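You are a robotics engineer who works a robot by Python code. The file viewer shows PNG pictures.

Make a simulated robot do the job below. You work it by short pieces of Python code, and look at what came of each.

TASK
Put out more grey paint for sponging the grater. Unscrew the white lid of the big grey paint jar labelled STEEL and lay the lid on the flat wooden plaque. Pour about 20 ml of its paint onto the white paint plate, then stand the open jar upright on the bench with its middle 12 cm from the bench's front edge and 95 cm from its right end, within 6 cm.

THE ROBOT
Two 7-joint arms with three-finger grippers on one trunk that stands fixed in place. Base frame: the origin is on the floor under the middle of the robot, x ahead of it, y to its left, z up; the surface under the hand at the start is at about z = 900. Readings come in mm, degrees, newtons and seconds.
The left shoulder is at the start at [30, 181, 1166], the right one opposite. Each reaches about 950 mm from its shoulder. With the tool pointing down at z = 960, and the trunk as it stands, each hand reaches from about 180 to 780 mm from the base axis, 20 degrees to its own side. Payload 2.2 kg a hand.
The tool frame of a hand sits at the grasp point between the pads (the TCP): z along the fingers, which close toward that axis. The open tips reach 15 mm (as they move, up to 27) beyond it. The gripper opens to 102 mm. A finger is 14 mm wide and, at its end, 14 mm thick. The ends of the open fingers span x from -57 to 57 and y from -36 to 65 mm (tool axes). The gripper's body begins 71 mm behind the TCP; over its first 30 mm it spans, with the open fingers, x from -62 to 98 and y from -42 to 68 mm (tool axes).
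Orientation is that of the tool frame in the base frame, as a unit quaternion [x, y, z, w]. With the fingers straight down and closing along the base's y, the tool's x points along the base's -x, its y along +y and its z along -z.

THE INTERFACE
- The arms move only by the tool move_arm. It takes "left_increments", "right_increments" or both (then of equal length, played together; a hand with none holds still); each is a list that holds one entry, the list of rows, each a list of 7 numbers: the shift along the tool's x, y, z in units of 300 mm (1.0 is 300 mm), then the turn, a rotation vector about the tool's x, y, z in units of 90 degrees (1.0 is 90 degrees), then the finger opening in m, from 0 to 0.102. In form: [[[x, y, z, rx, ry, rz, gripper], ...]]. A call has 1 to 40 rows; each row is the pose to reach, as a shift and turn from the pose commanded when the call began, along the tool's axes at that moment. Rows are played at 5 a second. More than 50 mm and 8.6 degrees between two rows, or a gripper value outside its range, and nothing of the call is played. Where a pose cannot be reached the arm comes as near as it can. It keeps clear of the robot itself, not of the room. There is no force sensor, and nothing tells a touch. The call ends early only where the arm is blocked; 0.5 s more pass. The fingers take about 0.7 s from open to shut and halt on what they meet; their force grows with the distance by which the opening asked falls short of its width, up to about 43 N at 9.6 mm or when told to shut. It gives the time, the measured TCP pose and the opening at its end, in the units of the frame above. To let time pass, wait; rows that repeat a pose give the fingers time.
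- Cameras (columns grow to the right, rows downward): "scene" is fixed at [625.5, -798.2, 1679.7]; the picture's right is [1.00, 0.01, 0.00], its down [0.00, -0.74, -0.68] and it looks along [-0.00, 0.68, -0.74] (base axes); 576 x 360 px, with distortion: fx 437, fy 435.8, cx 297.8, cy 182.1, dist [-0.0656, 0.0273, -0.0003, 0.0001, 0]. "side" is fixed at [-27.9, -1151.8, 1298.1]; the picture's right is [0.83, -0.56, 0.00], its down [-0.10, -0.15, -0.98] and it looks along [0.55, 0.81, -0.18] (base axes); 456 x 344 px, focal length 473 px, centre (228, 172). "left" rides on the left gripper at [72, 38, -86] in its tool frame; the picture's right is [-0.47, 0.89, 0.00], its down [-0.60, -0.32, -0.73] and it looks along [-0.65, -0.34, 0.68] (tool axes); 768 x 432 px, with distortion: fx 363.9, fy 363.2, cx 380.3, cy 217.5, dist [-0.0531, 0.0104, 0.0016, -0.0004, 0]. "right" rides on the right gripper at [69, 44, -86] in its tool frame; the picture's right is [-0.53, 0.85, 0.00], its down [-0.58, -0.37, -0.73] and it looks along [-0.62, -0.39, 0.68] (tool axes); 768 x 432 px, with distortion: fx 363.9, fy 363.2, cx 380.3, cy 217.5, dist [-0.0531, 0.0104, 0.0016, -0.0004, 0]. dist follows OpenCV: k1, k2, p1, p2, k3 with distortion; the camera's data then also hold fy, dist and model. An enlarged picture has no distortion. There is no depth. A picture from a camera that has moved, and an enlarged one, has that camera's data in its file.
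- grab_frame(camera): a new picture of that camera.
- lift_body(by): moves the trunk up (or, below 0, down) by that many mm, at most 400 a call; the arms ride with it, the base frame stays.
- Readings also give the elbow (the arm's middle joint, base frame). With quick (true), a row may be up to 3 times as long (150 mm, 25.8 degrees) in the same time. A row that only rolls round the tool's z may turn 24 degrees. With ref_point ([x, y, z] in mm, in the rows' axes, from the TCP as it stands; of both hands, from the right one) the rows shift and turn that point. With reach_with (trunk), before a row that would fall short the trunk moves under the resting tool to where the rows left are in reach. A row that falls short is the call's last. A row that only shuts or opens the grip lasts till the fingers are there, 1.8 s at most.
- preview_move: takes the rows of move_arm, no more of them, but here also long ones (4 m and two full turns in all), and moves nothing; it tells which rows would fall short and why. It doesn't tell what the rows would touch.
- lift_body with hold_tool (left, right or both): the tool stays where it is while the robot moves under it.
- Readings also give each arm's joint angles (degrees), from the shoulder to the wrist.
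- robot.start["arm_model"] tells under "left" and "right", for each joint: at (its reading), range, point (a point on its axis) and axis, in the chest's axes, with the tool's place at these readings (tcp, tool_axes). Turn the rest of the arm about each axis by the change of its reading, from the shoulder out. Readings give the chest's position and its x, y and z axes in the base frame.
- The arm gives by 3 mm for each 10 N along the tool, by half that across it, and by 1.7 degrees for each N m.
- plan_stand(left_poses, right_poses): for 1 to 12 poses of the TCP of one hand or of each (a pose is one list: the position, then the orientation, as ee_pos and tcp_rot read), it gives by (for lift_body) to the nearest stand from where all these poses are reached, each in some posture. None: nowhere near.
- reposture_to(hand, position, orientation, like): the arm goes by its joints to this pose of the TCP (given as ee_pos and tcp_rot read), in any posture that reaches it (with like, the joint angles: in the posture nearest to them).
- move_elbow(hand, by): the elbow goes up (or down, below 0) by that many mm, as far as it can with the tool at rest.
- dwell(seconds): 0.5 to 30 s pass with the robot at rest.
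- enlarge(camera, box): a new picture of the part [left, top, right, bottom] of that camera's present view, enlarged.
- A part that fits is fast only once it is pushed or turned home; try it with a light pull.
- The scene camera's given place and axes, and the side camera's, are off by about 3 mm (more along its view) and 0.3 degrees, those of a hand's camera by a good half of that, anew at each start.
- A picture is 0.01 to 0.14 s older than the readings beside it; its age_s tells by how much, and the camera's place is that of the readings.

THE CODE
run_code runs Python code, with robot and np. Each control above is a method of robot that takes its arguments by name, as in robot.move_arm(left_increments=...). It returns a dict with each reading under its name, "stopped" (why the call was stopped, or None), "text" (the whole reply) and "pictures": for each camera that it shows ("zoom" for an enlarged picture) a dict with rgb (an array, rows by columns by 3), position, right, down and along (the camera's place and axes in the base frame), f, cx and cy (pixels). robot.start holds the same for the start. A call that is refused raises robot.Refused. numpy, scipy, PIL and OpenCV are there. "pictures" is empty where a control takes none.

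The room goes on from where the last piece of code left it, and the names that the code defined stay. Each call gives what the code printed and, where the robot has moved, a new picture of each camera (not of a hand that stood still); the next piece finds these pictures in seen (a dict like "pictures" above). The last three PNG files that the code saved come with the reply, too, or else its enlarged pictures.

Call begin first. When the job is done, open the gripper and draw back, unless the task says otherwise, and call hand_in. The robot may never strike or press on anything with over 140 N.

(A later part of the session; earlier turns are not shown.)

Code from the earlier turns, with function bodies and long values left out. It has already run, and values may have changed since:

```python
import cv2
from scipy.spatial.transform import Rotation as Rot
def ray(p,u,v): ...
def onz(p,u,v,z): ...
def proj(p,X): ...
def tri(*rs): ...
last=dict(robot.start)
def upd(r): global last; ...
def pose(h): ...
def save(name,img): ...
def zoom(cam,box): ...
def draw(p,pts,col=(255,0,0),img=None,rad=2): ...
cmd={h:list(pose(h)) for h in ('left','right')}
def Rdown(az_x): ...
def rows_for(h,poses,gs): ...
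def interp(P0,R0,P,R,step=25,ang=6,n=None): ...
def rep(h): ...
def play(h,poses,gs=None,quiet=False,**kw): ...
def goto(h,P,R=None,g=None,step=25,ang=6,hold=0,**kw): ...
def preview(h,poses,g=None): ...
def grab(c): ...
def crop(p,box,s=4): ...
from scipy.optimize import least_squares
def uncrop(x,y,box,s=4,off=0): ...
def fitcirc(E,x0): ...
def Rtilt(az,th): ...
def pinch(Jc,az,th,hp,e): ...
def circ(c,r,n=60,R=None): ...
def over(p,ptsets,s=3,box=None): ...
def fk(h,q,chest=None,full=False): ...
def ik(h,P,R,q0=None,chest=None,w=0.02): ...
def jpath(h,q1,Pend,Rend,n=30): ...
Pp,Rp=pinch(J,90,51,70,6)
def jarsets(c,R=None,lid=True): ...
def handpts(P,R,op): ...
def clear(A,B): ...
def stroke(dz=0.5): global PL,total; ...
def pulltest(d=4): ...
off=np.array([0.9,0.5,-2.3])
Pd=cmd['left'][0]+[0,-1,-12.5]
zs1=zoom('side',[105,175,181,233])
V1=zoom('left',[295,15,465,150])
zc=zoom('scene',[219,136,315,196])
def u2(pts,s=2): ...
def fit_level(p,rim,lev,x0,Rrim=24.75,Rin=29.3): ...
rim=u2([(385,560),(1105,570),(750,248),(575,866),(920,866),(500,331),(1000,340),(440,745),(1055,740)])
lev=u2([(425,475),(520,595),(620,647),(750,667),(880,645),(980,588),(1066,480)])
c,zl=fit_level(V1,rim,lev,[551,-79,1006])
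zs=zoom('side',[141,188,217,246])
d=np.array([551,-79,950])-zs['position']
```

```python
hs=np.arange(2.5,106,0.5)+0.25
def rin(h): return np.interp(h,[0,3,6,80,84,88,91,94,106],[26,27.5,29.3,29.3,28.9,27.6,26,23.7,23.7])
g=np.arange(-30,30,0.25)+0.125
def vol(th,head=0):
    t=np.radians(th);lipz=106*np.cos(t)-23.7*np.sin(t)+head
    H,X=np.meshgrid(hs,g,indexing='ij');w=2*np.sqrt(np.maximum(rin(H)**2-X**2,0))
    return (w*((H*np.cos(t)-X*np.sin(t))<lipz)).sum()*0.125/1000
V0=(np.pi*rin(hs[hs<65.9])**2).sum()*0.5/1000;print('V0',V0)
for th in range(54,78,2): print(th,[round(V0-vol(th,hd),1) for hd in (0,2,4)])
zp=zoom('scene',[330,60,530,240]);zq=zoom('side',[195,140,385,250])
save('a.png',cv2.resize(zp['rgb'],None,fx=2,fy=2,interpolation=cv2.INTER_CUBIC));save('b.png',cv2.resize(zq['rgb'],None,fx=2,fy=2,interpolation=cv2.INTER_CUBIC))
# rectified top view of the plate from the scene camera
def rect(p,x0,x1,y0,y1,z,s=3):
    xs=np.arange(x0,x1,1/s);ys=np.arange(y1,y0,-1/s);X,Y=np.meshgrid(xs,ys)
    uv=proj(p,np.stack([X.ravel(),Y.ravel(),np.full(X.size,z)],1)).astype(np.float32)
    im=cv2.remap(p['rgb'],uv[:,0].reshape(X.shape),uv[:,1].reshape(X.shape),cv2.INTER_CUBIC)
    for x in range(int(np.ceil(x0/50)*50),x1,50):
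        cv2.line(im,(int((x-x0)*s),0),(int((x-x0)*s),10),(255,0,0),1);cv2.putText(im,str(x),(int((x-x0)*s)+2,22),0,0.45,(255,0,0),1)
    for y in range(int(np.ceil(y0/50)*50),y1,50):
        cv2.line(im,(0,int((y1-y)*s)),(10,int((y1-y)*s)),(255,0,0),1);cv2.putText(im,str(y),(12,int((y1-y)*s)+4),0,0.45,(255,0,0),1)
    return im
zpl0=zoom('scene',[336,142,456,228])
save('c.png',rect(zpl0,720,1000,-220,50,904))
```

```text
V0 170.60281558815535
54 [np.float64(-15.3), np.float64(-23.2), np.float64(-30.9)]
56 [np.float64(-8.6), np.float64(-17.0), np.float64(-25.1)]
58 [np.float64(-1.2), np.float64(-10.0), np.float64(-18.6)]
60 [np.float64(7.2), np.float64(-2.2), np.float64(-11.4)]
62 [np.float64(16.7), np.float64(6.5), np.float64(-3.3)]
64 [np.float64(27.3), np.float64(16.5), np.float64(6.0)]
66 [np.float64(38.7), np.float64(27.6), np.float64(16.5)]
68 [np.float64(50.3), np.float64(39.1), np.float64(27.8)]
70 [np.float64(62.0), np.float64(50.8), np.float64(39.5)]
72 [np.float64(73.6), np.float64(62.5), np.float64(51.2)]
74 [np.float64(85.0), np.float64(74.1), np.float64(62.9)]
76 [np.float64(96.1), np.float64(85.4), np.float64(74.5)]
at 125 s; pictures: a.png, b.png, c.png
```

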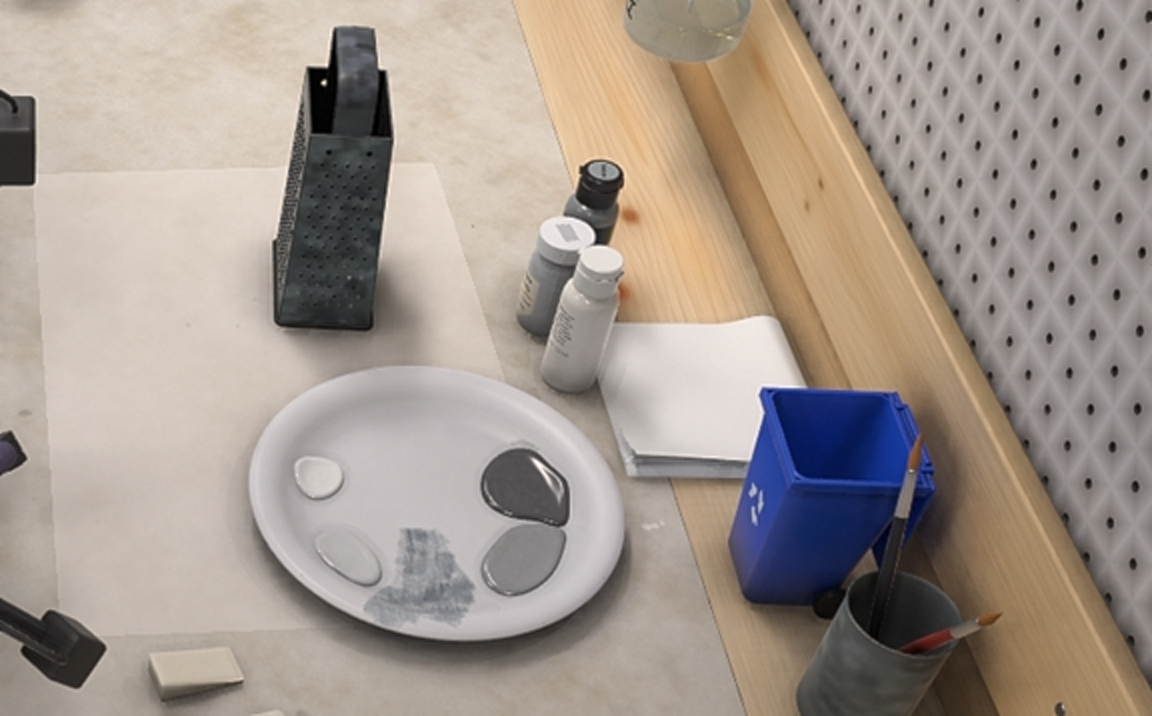

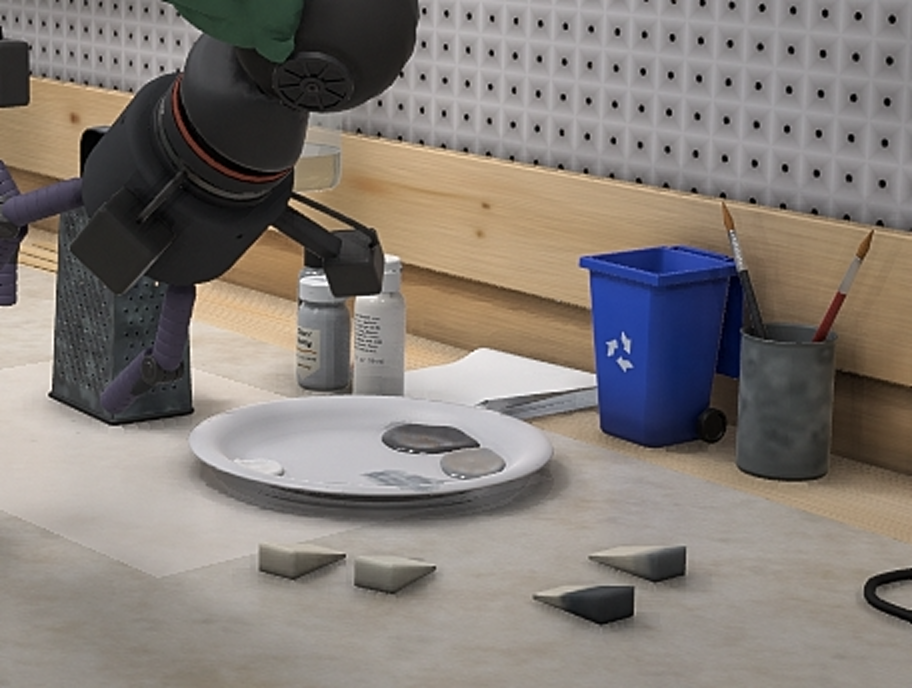

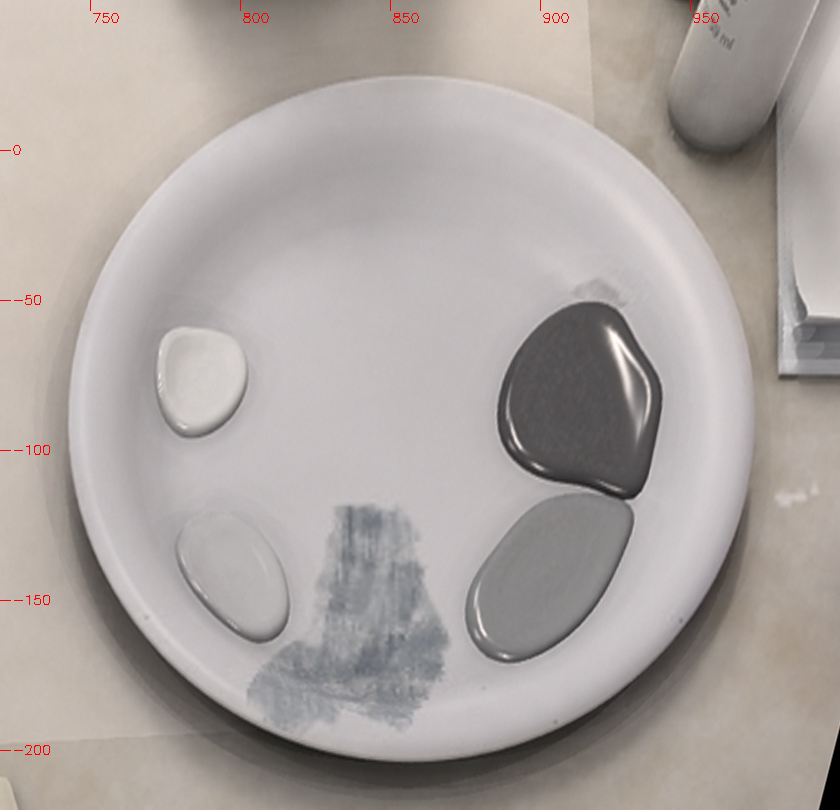

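```python
HT=70.   # TCP height above the jar's base
def pourR(daz,th,gap):
    R0=Rdown(daz+180+gap);a=np.radians(daz);d=np.array([np.cos(a),np.sin(a),0])
    ax=np.cross([0,0,-1.],d)
    return Rot.from_rotvec(ax*np.radians(th))*R0
def liptool(gap): return np.array([24.2*np.cos(np.radians(gap)),24.2*np.sin(np.radians(gap)),-(106-HT)])
def pourpose(lip,daz,th,gap):
    R=pourR(daz,th,gap);return np.array(lip,float)-R.apply(liptool(gap)),R
C0=np.array(last['chest position'])
for h in ('right','left'):
  for daz in (-30,-15,0,15):
    for dz in (0,-200):
      q=np.array(last[h+'_joint angles']);q[4:]=[-20,60,0];out=[]
      for lip,th in [((530,-79,1040),0),((640,-72,1040),20),((740,-68,1030),40),((843,-68,1010),52),((843,-68,985),58),((843,-68,985),68)]:
        P,R=pourpose(lip,daz,th,270);q,e=ik(h,P,R,q,chest=C0+[0,0,dz]);out.append((np.round(q[4:]).astype(int).tolist(),round(float(e))))
      print(h,daz,dz,out,np.round(q[:4]))
```

```text
right -30 0 [([-25, 51, 149], 0), ([-46, 49, 162], 0), ([-66, 49, 171], 0), ([-71, 50, 164], 0), ([-81, 48, 171], 0), ([-87, 50, 171], 13)] [-14.  86.  18.   3.]
right -30 -200 [([-19, 77, 145], 0), ([-36, 71, 149], 0), ([-55, 63, 155], 0), ([-59, 61, 144], 9), ([-70, 57, 156], 0), ([-87, 53, 171], 0)] [-19.  63.  15.  26.]
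right -15 0 [([-25, 52, 135], 0), ([-44, 43, 146], 0), ([-70, 36, 165], 0), ([-76, 34, 163], 0), ([-87, 32, 171], 0), ([-91, 32, 171], 11)] [-11.  66.  44.   3.]
right -15 -200 [([-19, 77, 130], 0), ([-33, 66, 133], 0), ([-49, 52, 141], 0), ([-53, 50, 134], 0), ([-69, 40, 153], 0), ([-90, 36, 171], 0)] [-16.  51.  22.  36.]
right 0 0 [([-25, 52, 120], 0), ([-38, 39, 127], 0), ([-64, 25, 147], 0), ([-69, 21, 147], 0), ([-95, 17, 171], 0), ([-97, 14, 171], 4)] [-7. 58. 53.  3.]
right 0 -200 [([-19, 78, 115], 0), ([-28, 63, 116], 0), ([-39, 44, 121], 0), ([-40, 38, 116], 0), ([-57, 26, 134], 0), ([-95, 20, 171], 0)] [-13.  50.  12.  51.]
right 15 0 [([-25, 52, 106], 0), ([-30, 36, 106], 0), ([-41, 18, 112], 0), ([-26, 13, 94], 0), ([-81, 2, 149], 0), ([-10, -14, 77], 0)] [-3. 65. 11. 54.]
right 15 -200 [([-19, 78, 101], 0), ([-22, 61, 98], 0), ([-24, 40, 96], 0), ([-17, 35, 87], 0), ([-21, 20, 91], 0), ([-48, 4, 118], 0)] [-9. 51.  7. 55.]
left -30 0 [([-21, 57, -78], 0), ([-24, 41, -84], 0), ([-20, 22, -92], 0), ([0, 24, -115], 0), ([18, 12, -133], 0), ([56, 11, -171], 0)] [-11.  71.  34.  10.]
left -30 -200 [([-17, 82, -82], 0), ([-18, 66, -89], 0), ([-15, 46, -96], 0), ([-5, 45, -108], 9), ([-1, 31, -111], 0), ([20, 12, -132], 0)] [-16.  64.  -1.  45.]
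left -15 0 [([-21, 57, -64], 0), ([-32, 42, -63], 0), ([-48, 25, -53], 0), ([-38, 22, -68], 0), ([-68, 12, -38], 0), ([-149, 14, 42], 0)] [-14.  76.   7.  45.]
left -15 -200 [([-17, 82, -68], 0), ([-24, 66, -71], 0), ([-30, 46, -72], 0), ([-24, 45, -84], 6), ([-33, 28, -73], 0), ([-69, 13, -37], 0)] [-20.  64.   0.  48.]
left 0 0 [([-21, 57, -49], 0), ([-37, 46, -43], 0), ([-60, 34, -29], 0), ([-58, 32, -40], 0), ([-82, 26, -16], 0), ([-119, 27, 20], 0)] [-18.  80.   5.  42.]
left 0 -200 [([-17, 82, -53], 0), ([-29, 69, -55], 0), ([-42, 53, -51], 0), ([-41, 48, -61], 11), ([-53, 39, -48], 0), ([-84, 29, -16], 0)] [-23.  68.  -1.  43.]
left 15 0 [([-22, 56, -35], 0), ([-41, 51, -27], 0), ([-64, 45, -15], 0), ([-63, 45, -30], 7), ([-73, 43, -21], 1), ([-79, 41, -21], 0)] [-21. 117. -18.   3.]
left 15 -200 [([-17, 81, -39], 0), ([-33, 74, -39], 0), ([-48, 63, -37], 0), ([-55, 53, -42], 22), ([-62, 51, -36], 9), ([-68, 50, -36], 0)] [-26.  98. -15.   5.]
at 125 s; pictures: none, as the robot has not moved
```

```python
r=goto('left',np.array([551,-79,1090])+off,Rdown(150),0.09,step=25)
r=goto('left',np.array([470,260,1080])+off,Rdown(180),0.09,step=30)
Pa=np.array([520,-260,1110.]);Ra_=Rdown(90)
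q1,e=ik('right',Pa,Ra_,np.array([5,25,15,85,-20,65,95.]));print(q1,e)
path=jpath('right',q1,Pa,Ra_,16)
preview('right',path,0.088)
r=play('right',path,0.088)
ps=[(Pa,Rdown(a)) for a in np.linspace(90,335,15)[1:]]
preview('right',ps,0.088)
r=play('right',ps,0.088)
r=upd(robot.lift_body(by=-200,hold_tool='both'));print(r['text'])
rep('left');rep('right')
```

```text
left t 126.4 pos [ 551.   -79.7 1091.1] err [-0.9 -1.2  3.4] rerr [-0.09 -0.33 -0.13] grip 88.4 J [-29.9, 39.8, 12.3, 73.3, -19.0, 65.6, 9.3] elb [280.7, 123.7, 1427.3]
left t 129.5 pos [ 469.8  261.2 1079.6] err [-1.1  0.7  1.9] rerr [-0.34 -0.11 -0.34] grip 88.4 J [3.5, 6.9, 17.7, 101.7, -24.4, 54.7, 10.6] elb [165.4, 304.9, 1480.9]
[  1.64  15.02  13.62  90.74 -22.83  62.01  99.43] 0.0017914606338081175
every row is in reach
right t 133.3 pos [ 520.6 -260.3 1110.5] err [ 0.6 -0.3  0.5] rerr [-0.16  0.    0.  ] grip 86.1 J [1.4, 13.4, 15.5, 90.1, -22.8, 62.4, 99.5] elb [196.9, -298.7, 1468.6]
right hand would fall short: row 11, 12, 13, 14 (row 11: joint 3, 7 at its end (1 is at the shoulder); short by 1.0 mm and 85.0 degrees; another posture of the arm reaches the last pose; with reach_with the robot looks for a place from which the rows are in reach)
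right t 136.8 pos [ 520.9 -259.8 1110. ] err [0.9 0.2 0. ] rerr [-0.2   0.16 -0.18] grip 86.1 J [1.3, 16.1, 10.2, 93.3, -23.1, 61.9, -144.9] elb [198.8, -300.2, 1474.4]
t: 140.3
left_ee_pos: [469.9, 262.4, 1080.6]
left_tcp_rot: [0.003, 1.0, -0.002, 0.0]
left_grip_width: 88.4
left_joint angles: [-5.5, 6.2, 3.9, 88.2, -19.9, 83.8, 7.7]
left_elbow: [120.2, 296.9, 1308.8]
right_ee_pos: [520.7, -260.0, 1111.0]
right_tcp_rot: [0.976, -0.219, 0.0, 0.002]
right_grip_width: 86.1
right_joint angles: [-6.5, 19.2, -5.1, 77.2, -20.1, 90.9, -148.2]
right_elbow: [173.7, -287.3, 1298.5]
trunk travel left (down, up): [-50.0, 490.0]
chest position: [3.5, 0.5, 964.5]
chest axes: [[1.0, 0.0, -0.0027], [0.0, 1.0, -0.0001], [0.0027, 0.0001, 1.0]]
left t 140.3 pos [ 469.9  262.4 1080.6] err [-1.   1.9  2.9] rerr [-0.23  0.   -0.34] grip 88.4 J [-5.5, 6.2, 3.9, 88.2, -19.9, 83.8, 7.7] elb [120.2, 296.9, 1308.8]
right t 140.3 pos [ 520.7 -260.  1111. ] err [0.7 0.  1. ] rerr [-0.22  0.05 -0.29] grip 86.1 J [-6.5, 19.2, -5.1, 77.2, -20.1, 90.9, -148.2] elb [173.7, -287.3, 1298.5]
at 140 s; pictures: scene, right, left, side
```

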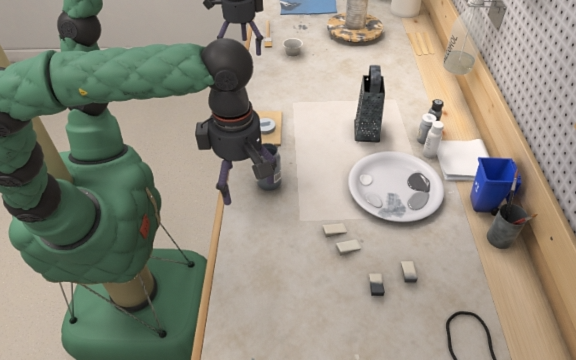

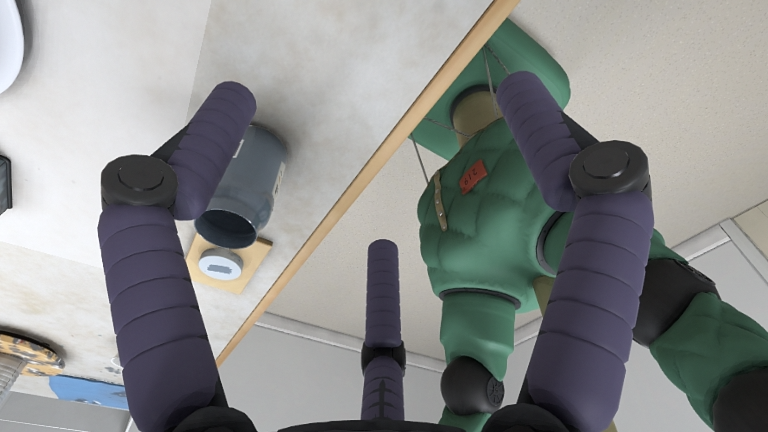

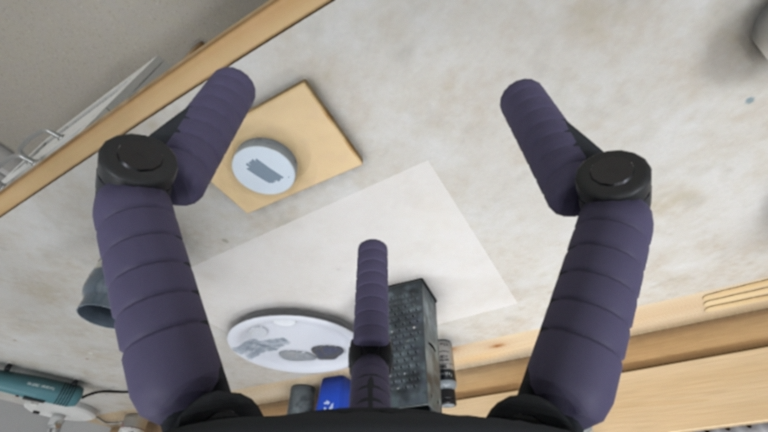

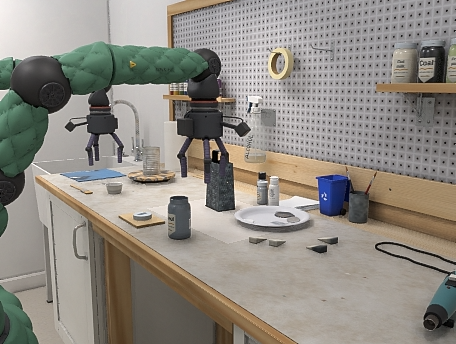

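```python
HT=82.;DAZ=5;GAP=150
offR=np.array([-0.7,0,-0.6])
r=goto('right',np.array([551,-79,1110])+offR,Rdown(335),0.084,step=25)
r=goto('right',np.array([551,-79,1045])+offR,Rdown(335),0.084,step=15)
V2=zoom('right',[290,40,480,190]);save('a.png',over(V2,[circ([551,-79,1006],24.75,60),circ([551,-79,966],29.3,60)],2))
```

```text
right t 143.2 pos [ 552.3  -79.9 1109.5] err [ 2.  -0.9  0.1] rerr [-0.22  0.05  0.18] grip 81.9 J [-23.4, 30.9, -3.2, 67.3, -18.5, 93.0, -131.5] elb [226.1, -203.4, 1283.4]
right t 144.9 pos [ 552.   -79.3 1043.8] err [ 1.7 -0.3 -0.6] rerr [-0.22  0.05  0.18] grip 81.9 J [-21.2, 27.9, 1.5, 76.1, -19.0, 82.5, -130.2] elb [226.9, -212.1, 1285.9]
at 145 s; pictures: scene, right, side, a.png
```

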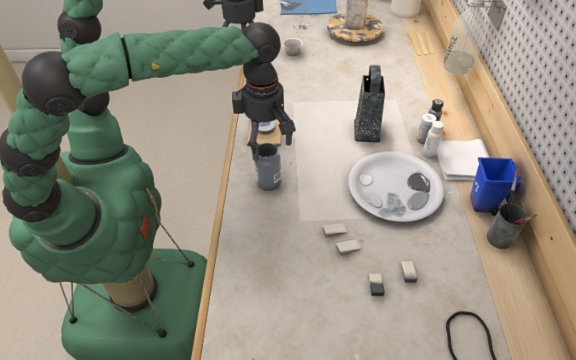

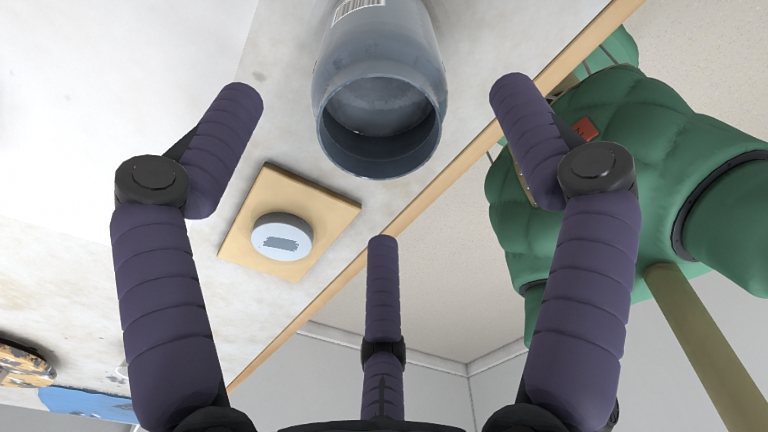

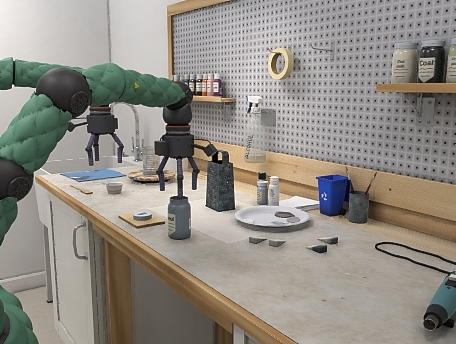

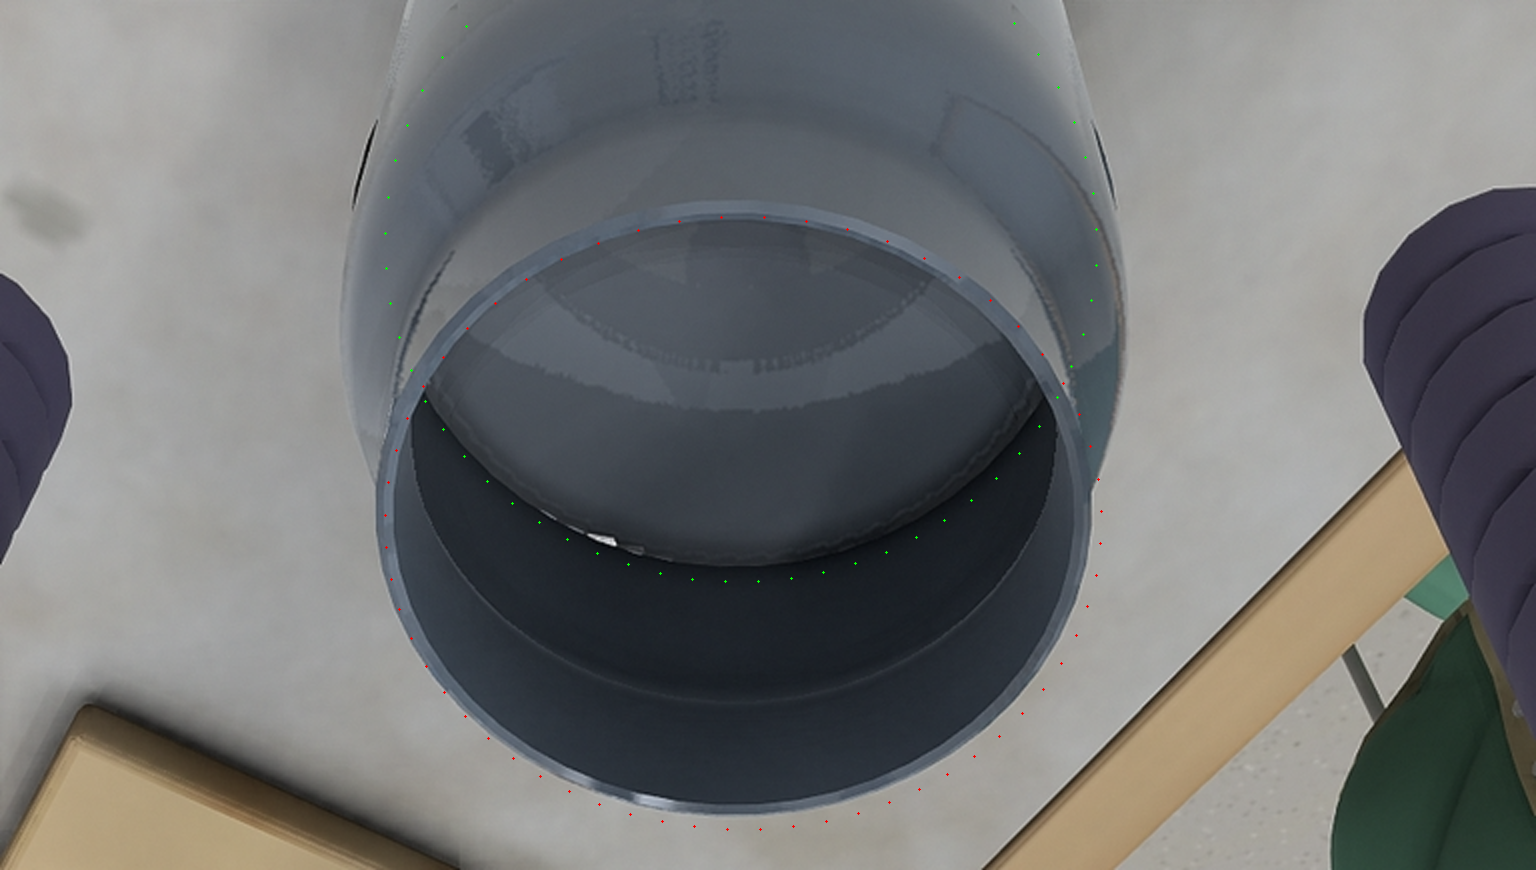

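```python
rim=u2([(376,505),(1093,505),(735,200),(735,815),(500,283),(970,281),(470,720),(1000,715)])
lev=u2([(427,395),(520,497),(620,547),(735,566),(850,547),(950,498),(1043,395)])
c,zl=fit_level(V2,rim,lev,[551,-79,1006])
offR=np.array([-1.5,0.3,0.4])
Pg=np.array([551,-79.5,982])+offR
r=goto('right',Pg,Rdown(335),0.084,step=10,hold=1)
r=goto('right',Pg,None,0.066,hold=1)
r=goto('right',Pg,None,0.058,hold=1)
r=goto('right',Pg,None,0.045,hold=1)
V3=zoom('right',[270,130,500,300]);save('a.png',cv2.resize(V3['rgb'],None,fx=2,fy=2,interpolation=cv2.INTER_CUBIC))
zs=zoom('side',[131,170,227,246]);save('b.png',cv2.resize(zs['rgb'],None,fx=2,fy=2,interpolation=cv2.INTER_CUBIC))
```

```text
rim [ 551.75  -79.   1005.05] [ 0.07  0.13  0.16 -0.22 -0.26 -0.1   0.2   0.01] depth 40.91832025773738 [-0.1  -0.07 -0.15 -0.04 -0.03  0.24  0.21] free 41.340790295592456 29.541733555033513
right t 146.9 pos [550.6 -80.1 982.5] err [ 1.1 -0.9  0.1] rerr [-0.22  0.05  0.18] grip 81.9 J [-19.1, 27.0, 5.5, 81.6, -19.9, 73.6, -129.1] elb [236.3, -221.0, 1278.1]
right t 147.9 pos [550.8 -80.1 982.4] err [ 1.3 -0.9  0. ] rerr [-0.31  0.19  0.18] grip 64.0 J [-19.1, 27.1, 5.5, 81.6, -19.9, 73.7, -129.1] elb [235.0, -217.4, 1276.3]
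right t 148.9 pos [550.7 -79.7 982.1] err [ 1.2 -0.5 -0.3] rerr [-0.16 -0.2   0.18] grip 57.6 J [-19.2, 26.9, 5.6, 81.9, -20.1, 73.2, -129.0] elb [235.6, -217.3, 1275.5]
right t 149.9 pos [550.8 -80.2 982.2] err [ 1.3 -1.  -0.2] rerr [-0.27 -0.17 -0.07] grip 57.0 J [-19.1, 26.9, 5.6, 81.8, -20.1, 73.3, -128.8] elb [235.6, -217.3, 1275.5]
at 150 s; pictures: scene, right, side, a.png, b.png
```

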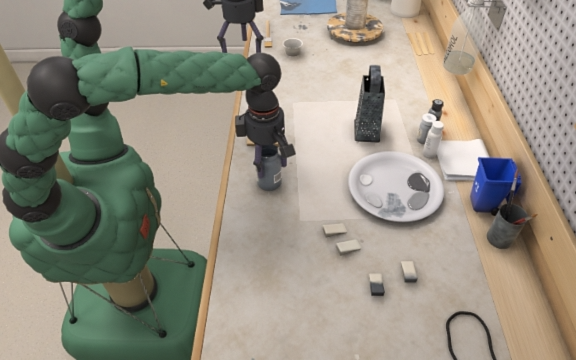

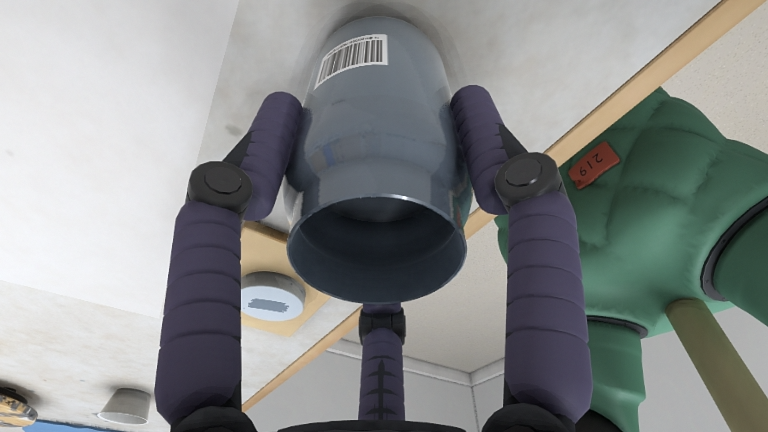

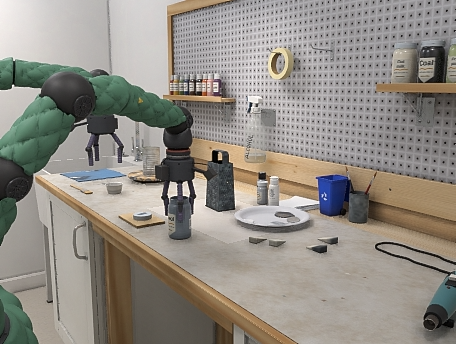

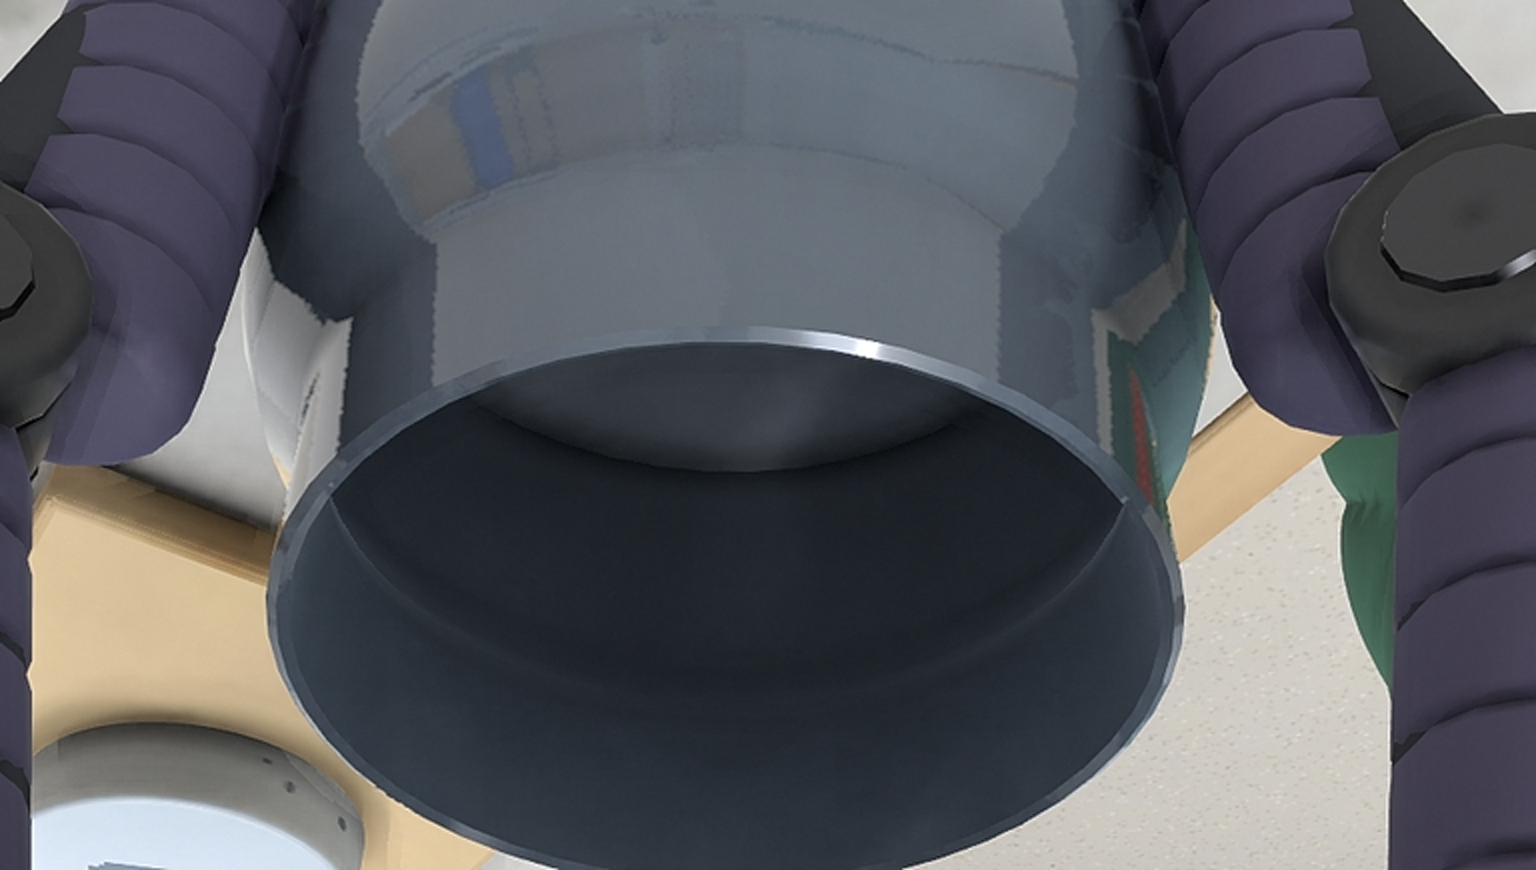

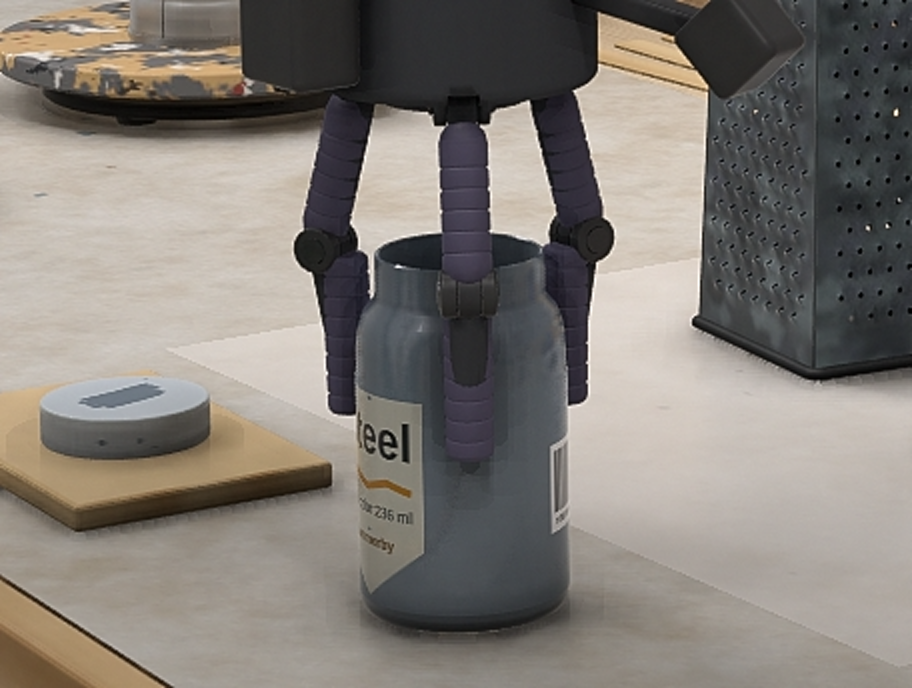

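```python
rim3=u2([(266,605),(1185,605),(725,326),(450,382),(1005,381),(400,803),(1060,808),(600,867),(900,869)])
lev3=u2([(480,408),(550,443),(650,465),(730,472),(820,465),(900,447),(965,418)])
c,zl=fit_level(V3,rim3,lev3,[551,-79,1006])
r=goto('right',Pg+[0,0,40],None,0.045,step=8,hold=1)
V4=zoom('right',[270,130,500,300])
def pp(lip,th): 
    P,R=pourpose(lip,DAZ,th,GAP);return P+offR,R
lip0=pose('right')[0]+pose('right')[1].apply(liptool(GAP));print(lip0)
WP=[(lip0,0),((640,-76,1046),18),((745,-71,1040),36),((848,-68,1018),48)]
def wp_path(WP,step=12,ang=2):
    out=[]
    for (a,ta),(b,tb) in zip(WP[:-1],WP[1:]):
        a=np.array(a,float);b=np.array(b,float);n=max(1,int(np.ceil(max(np.linalg.norm(b-a)/step,abs(tb-ta)/ang))))
        out+=[pp(a+(b-a)*t,ta+(tb-ta)*t) for t in np.arange(1,n+1)/n]
    return out
path=wp_path(WP);print(len(path))
preview('right',path+wp_path([WP[-1],((848,-68,1000),55),((848,-68,990),60),((848,-68,985),68)],30,4))
q=np.array(last['right_joint angles'])
for P,R in (path+wp_path([WP[-1],((848,-68,1000),55),((848,-68,990),60),((848,-68,985),68)],30,2))[::3]:
    q,e=ik('right',P,R,q);print(np.round(P),np.round(q),round(e,1))
save('a.png',np.hstack([V3['rgb'],V4['rgb']]))
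```

```text
rim [ 552.58  -79.86 1005.26] [ 0.35 -0.19 -0.18 -0.03 -0.05  0.3   0.48 -0.92  0.18] depth 40.54785593410156 [ 0.23  0.37 -0.17 -0.16 -0.17  0.05 -0.09] free 42.166900080536266 30.928069001839642
right t 151.4 pos [ 551.2  -79.2 1020.9] err [ 1.7  0.  -1.5] rerr [-0.27 -0.17  0.04] grip 57.0 J [-20.6, 27.2, 3.4, 78.1, -19.4, 79.1, -129.4] elb [228.8, -218.5, 1279.5]
[ 527.02  -81.21 1044.84]
28
every row is in reach
[ 562.  -78. 1022.] [ -20.   28.    3.   77.  -20.   78. -130.] 0.0
[ 598.  -76. 1025.] [ -20.   31.    2.   74.  -21.   74. -131.] 0.0
[ 633.  -75. 1028.] [ -19.   34.    2.   70.  -23.   70. -131.] 0.0
[ 669.  -73. 1031.] [ -19.   36.    1.   67.  -25.   66. -131.] 0.0
[ 705.  -71. 1032.] [ -18.   39.    0.   64.  -27.   61. -132.] 0.0
[ 741.  -69. 1034.] [ -17.   42.   -0.   60.  -28.   55. -131.] 0.0
[ 777.  -68. 1035.] [ -16.   46.   -1.   57.  -30.   50. -131.] 0.0
[ 812.  -67. 1030.] [ -15.   51.   -2.   51.  -30.   47. -132.] 0.0
[ 846.  -66. 1025.] [ -15.   58.   -4.   43.  -30.   45. -134.] 0.0
[ 880.  -65. 1020.] [ -14.   67.   -7.   31.  -28.   46. -138.] 0.0
[ 880.  -65. 1010.] [ -13.   59.   -2.   44.  -36.   32. -129.] 0.0
[ 880.  -65. 1002.] [ -12.   55.    0.   52.  -49.   23. -116.] 0.0
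[879. -65. 999.] [-12.  52.   3.  57. -74.  16. -92.] 0.0
at 151 s; pictures: scene, right, side, a.png
```

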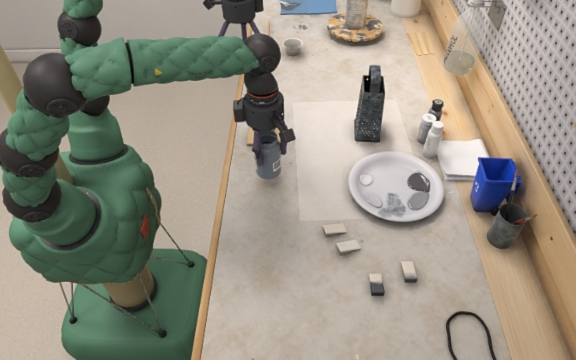

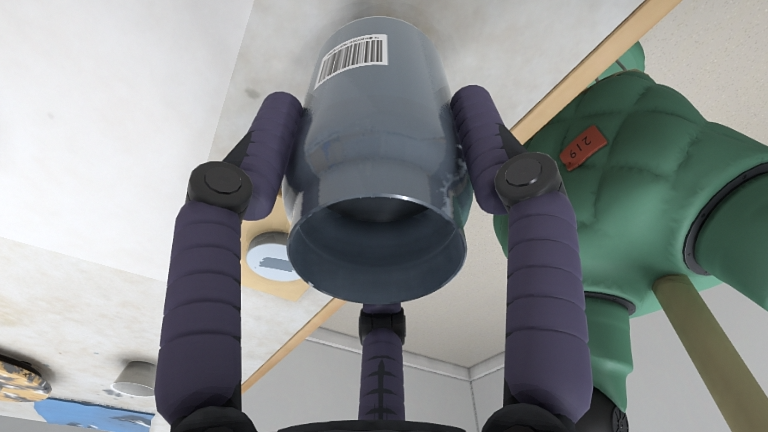

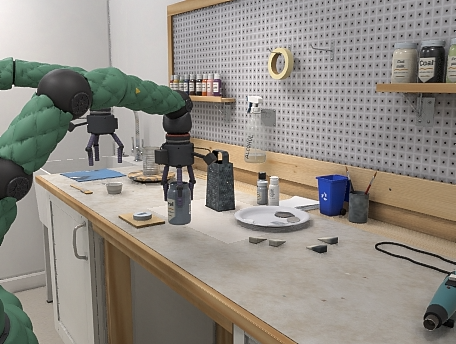

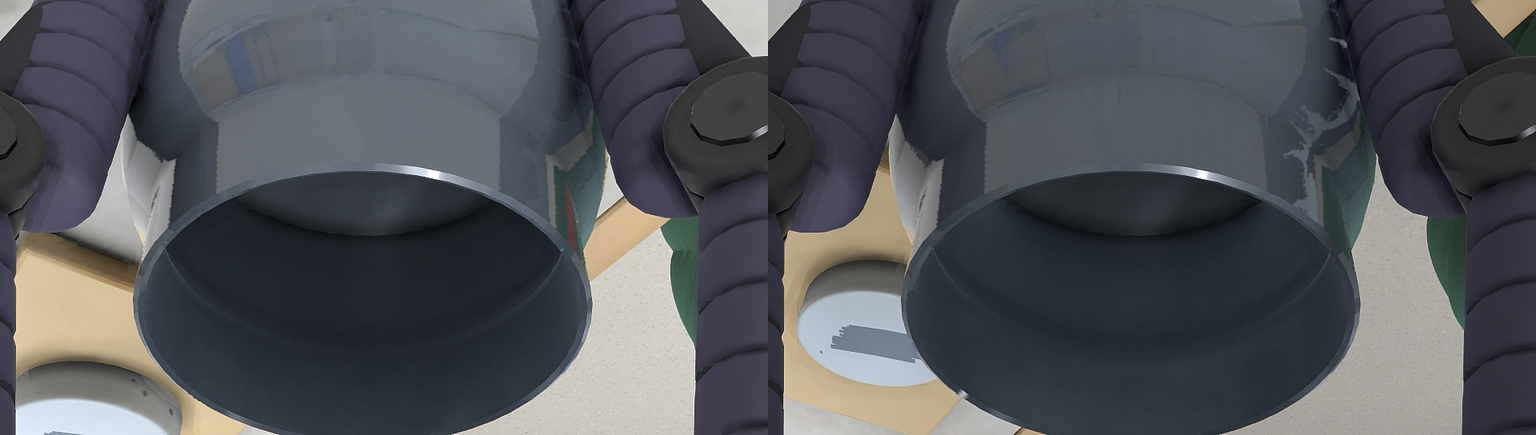

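```python
def tilt():
    P,R=pose('right');z=R.apply([0,0,1]);return np.degrees(np.arccos(-z[2])),P+R.apply(liptool(GAP))
def look(name='a.png'):
    a=zoom('right',[230,130,520,330]);b=zoom('side',[225,150,335,240]);c_=zoom('scene',[336,125,456,228])
    H=435;ims=[cv2.resize(x['rgb'],(int(x['rgb'].shape[1]*H/x['rgb'].shape[0]),H),interpolation=cv2.INTER_CUBIC) for x in (a,b,c_)]
    save(name,np.hstack(ims));print('tilt, lip',tilt(),'t',last['t']);return a,b,c_
r=play('right',wp_path(WP[:3]),0.045)
A1=look('a.png')
r=play('right',wp_path(WP[2:],10,1.2),0.045)
A2=look('b.png')
```

```text
right t 155.8 pos [ 779.8  -68.2 1035.5] err [ 2.74 -0.44  0.29] rerr [-0.26  0.41 -0.05] grip 57.0 J [-16.8, 44.8, 1.1, 55.2, -30.5, 50.9, -131.1] elb [308.5, -183.1, 1216.0]
tilt, lip (np.float64(35.57027877508031), array([ 746.28,  -71.08, 1040.94])) t 155.8
right t 160.4 pos [ 881.6  -65.7 1021. ] err [ 1.2  -0.97  0.68] rerr [-0.31  0.18 -0.16] grip 57.0 J [-13.9, 65.9, -5.4, 31.1, -28.8, 45.8, -137.9] elb [373.7, -148.4, 1124.2]
tilt, lip (np.float64(47.798078107339634), array([ 847.69,  -68.58, 1019.2 ])) t 160.4
at 161 s; pictures: scene, right, side
```

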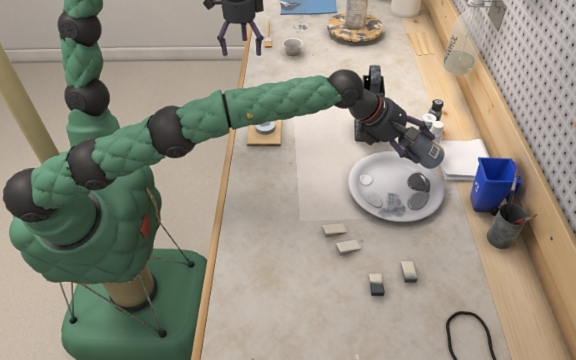

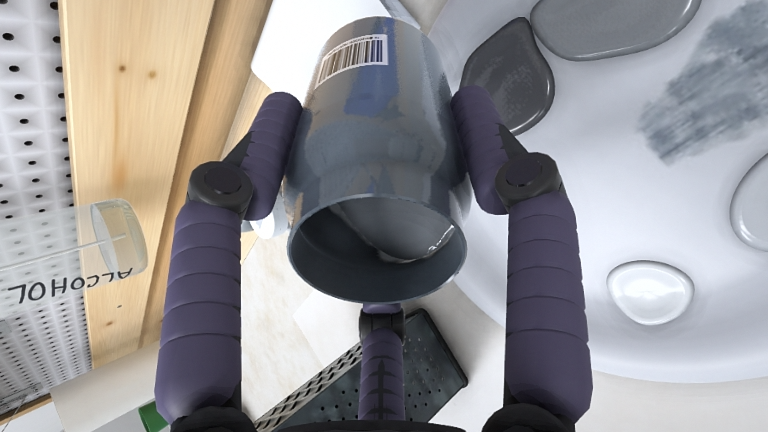

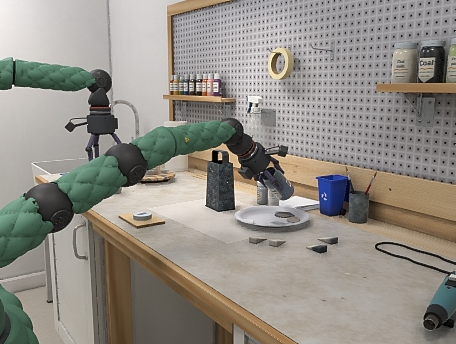

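```python
def look(name='a.png'):
    a=zoom('right',[250,130,540,330]);b=zoom('side',[225,150,335,240]);c_=zoom('scene',[336,125,456,228])
    H=380;ims=[cv2.resize(x['rgb'],(int(x['rgb'].shape[1]*H/x['rgb'].shape[0]),H),interpolation=cv2.INTER_CUBIC) for x in (a,b,c_)]
    im=np.hstack(ims);save(name,im);print('tilt, lip',tilt(),'t',last['t']);return a,b,c_
A2=look('a.png')
LIP=np.array([848,-68,1000.])
r=play('right',wp_path([WP[-1],(LIP,55)],5,1),0.045)
upd(robot.dwell(seconds=1.5))
A3=look('b.png')
```

```text
tilt, lip (np.float64(47.798078107339634), array([ 847.69,  -68.58, 1019.2 ])) t 160.4
right t 166.0 pos [ 880.3  -66.9 1005.9] err [ 0.39 -2.12 -0.56] rerr [-0.19  0.13 -0.07] grip 57.0 J [-13.0, 54.9, 3.7, 44.7, -40.1, 29.0, -125.3] elb [353.9, -169.3, 1154.1]
tilt, lip (np.float64(54.854607623956326), array([ 847.37,  -68.7 , 1000.03])) t 167.6
at 168 s; pictures: scene, right, side, a.png, b.png
```

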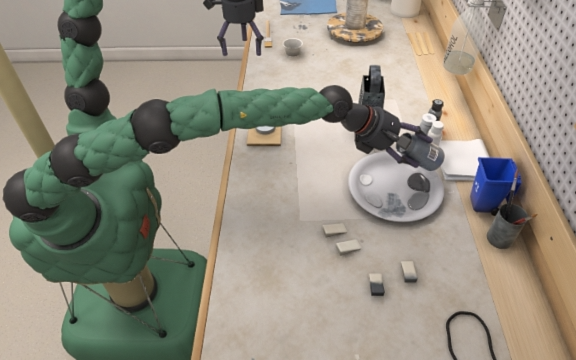

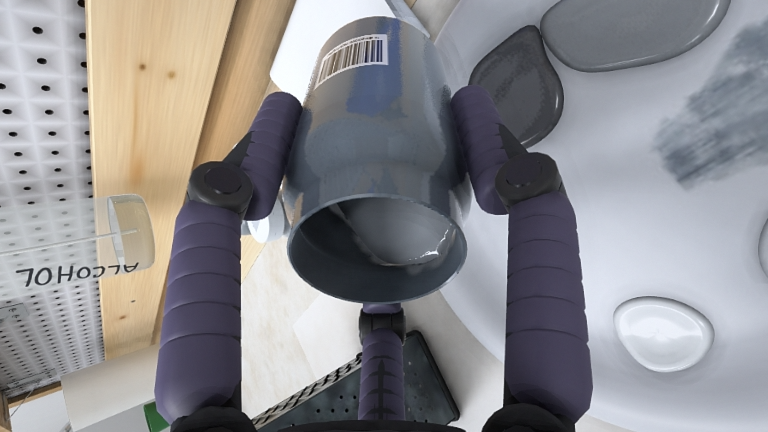

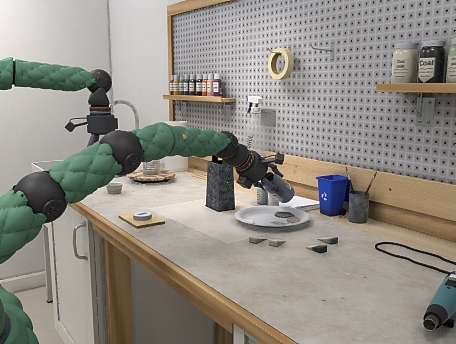

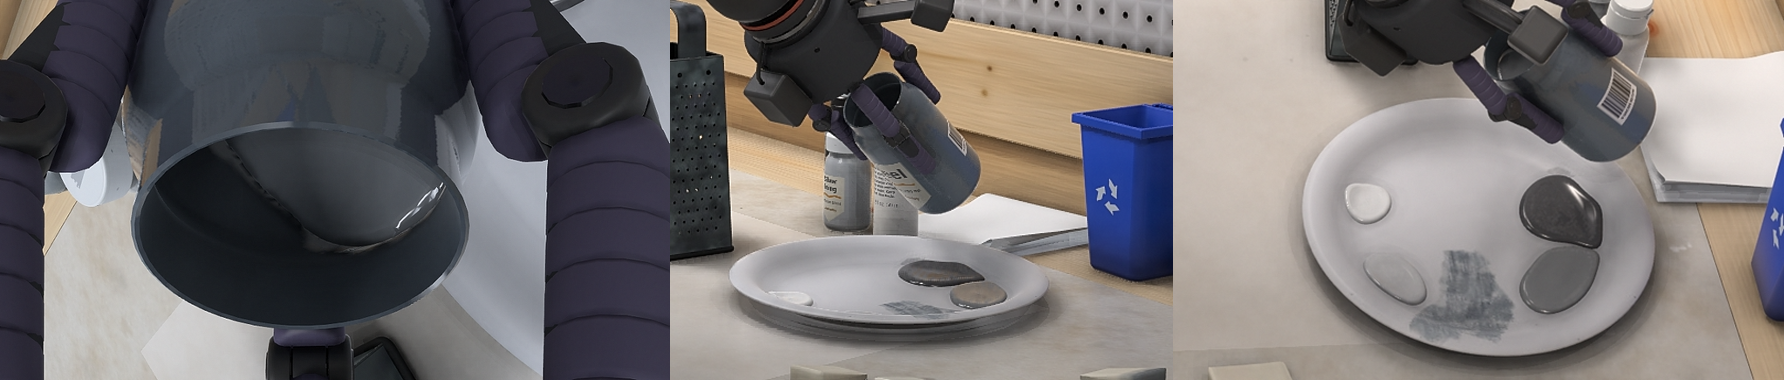

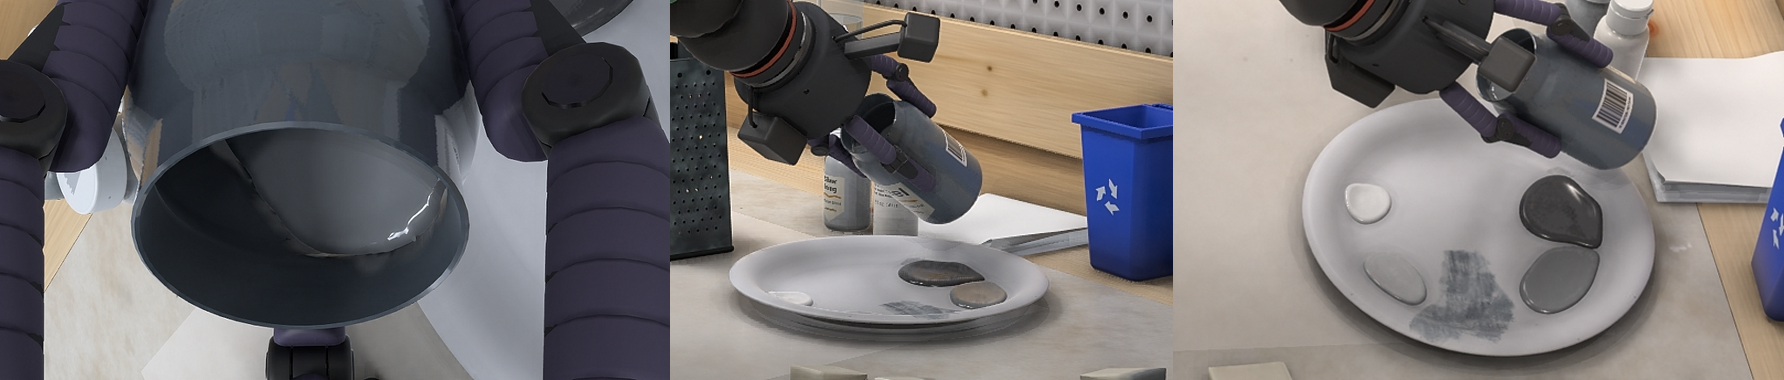

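```python
LIP2=np.array([848,-68,992.])
r=play('right',wp_path([(LIP,55),(LIP2,59)],3,0.8),0.045)
upd(robot.dwell(seconds=2))
A4=look('a.png')
r=play('right',wp_path([(LIP2,59),(LIP2-[0,0,2],61)],3,0.7),0.045)
upd(robot.dwell(seconds=2))
A5=look('b.png')
```

```text
right t 171.6 pos [ 879.8  -66.6 1000.9] err [ 0.39 -1.78  0.12] rerr [-0.33  0.19 -0.09] grip 57.0 J [-12.6, 50.8, 9.0, 47.4, -50.4, 22.5, -115.1] elb [346.8, -174.5, 1157.8]
tilt, lip (np.float64(58.78279813684393), array([846.76, -69.28, 992.84])) t 173.7
right t 175.6 pos [ 879.4  -66.3 1000.7] err [ 0.3  -1.45  0.77] rerr [-0.3  -0.06 -0.12] grip 57.0 J [-12.5, 48.5, 12.7, 47.5, -56.6, 19.7, -108.9] elb [344.9, -177.2, 1159.7]
tilt, lip (np.float64(61.03044761156853), array([848.1 , -69.23, 990.15])) t 177.6
at 178 s; pictures: scene, right, side, a.png, b.png
```

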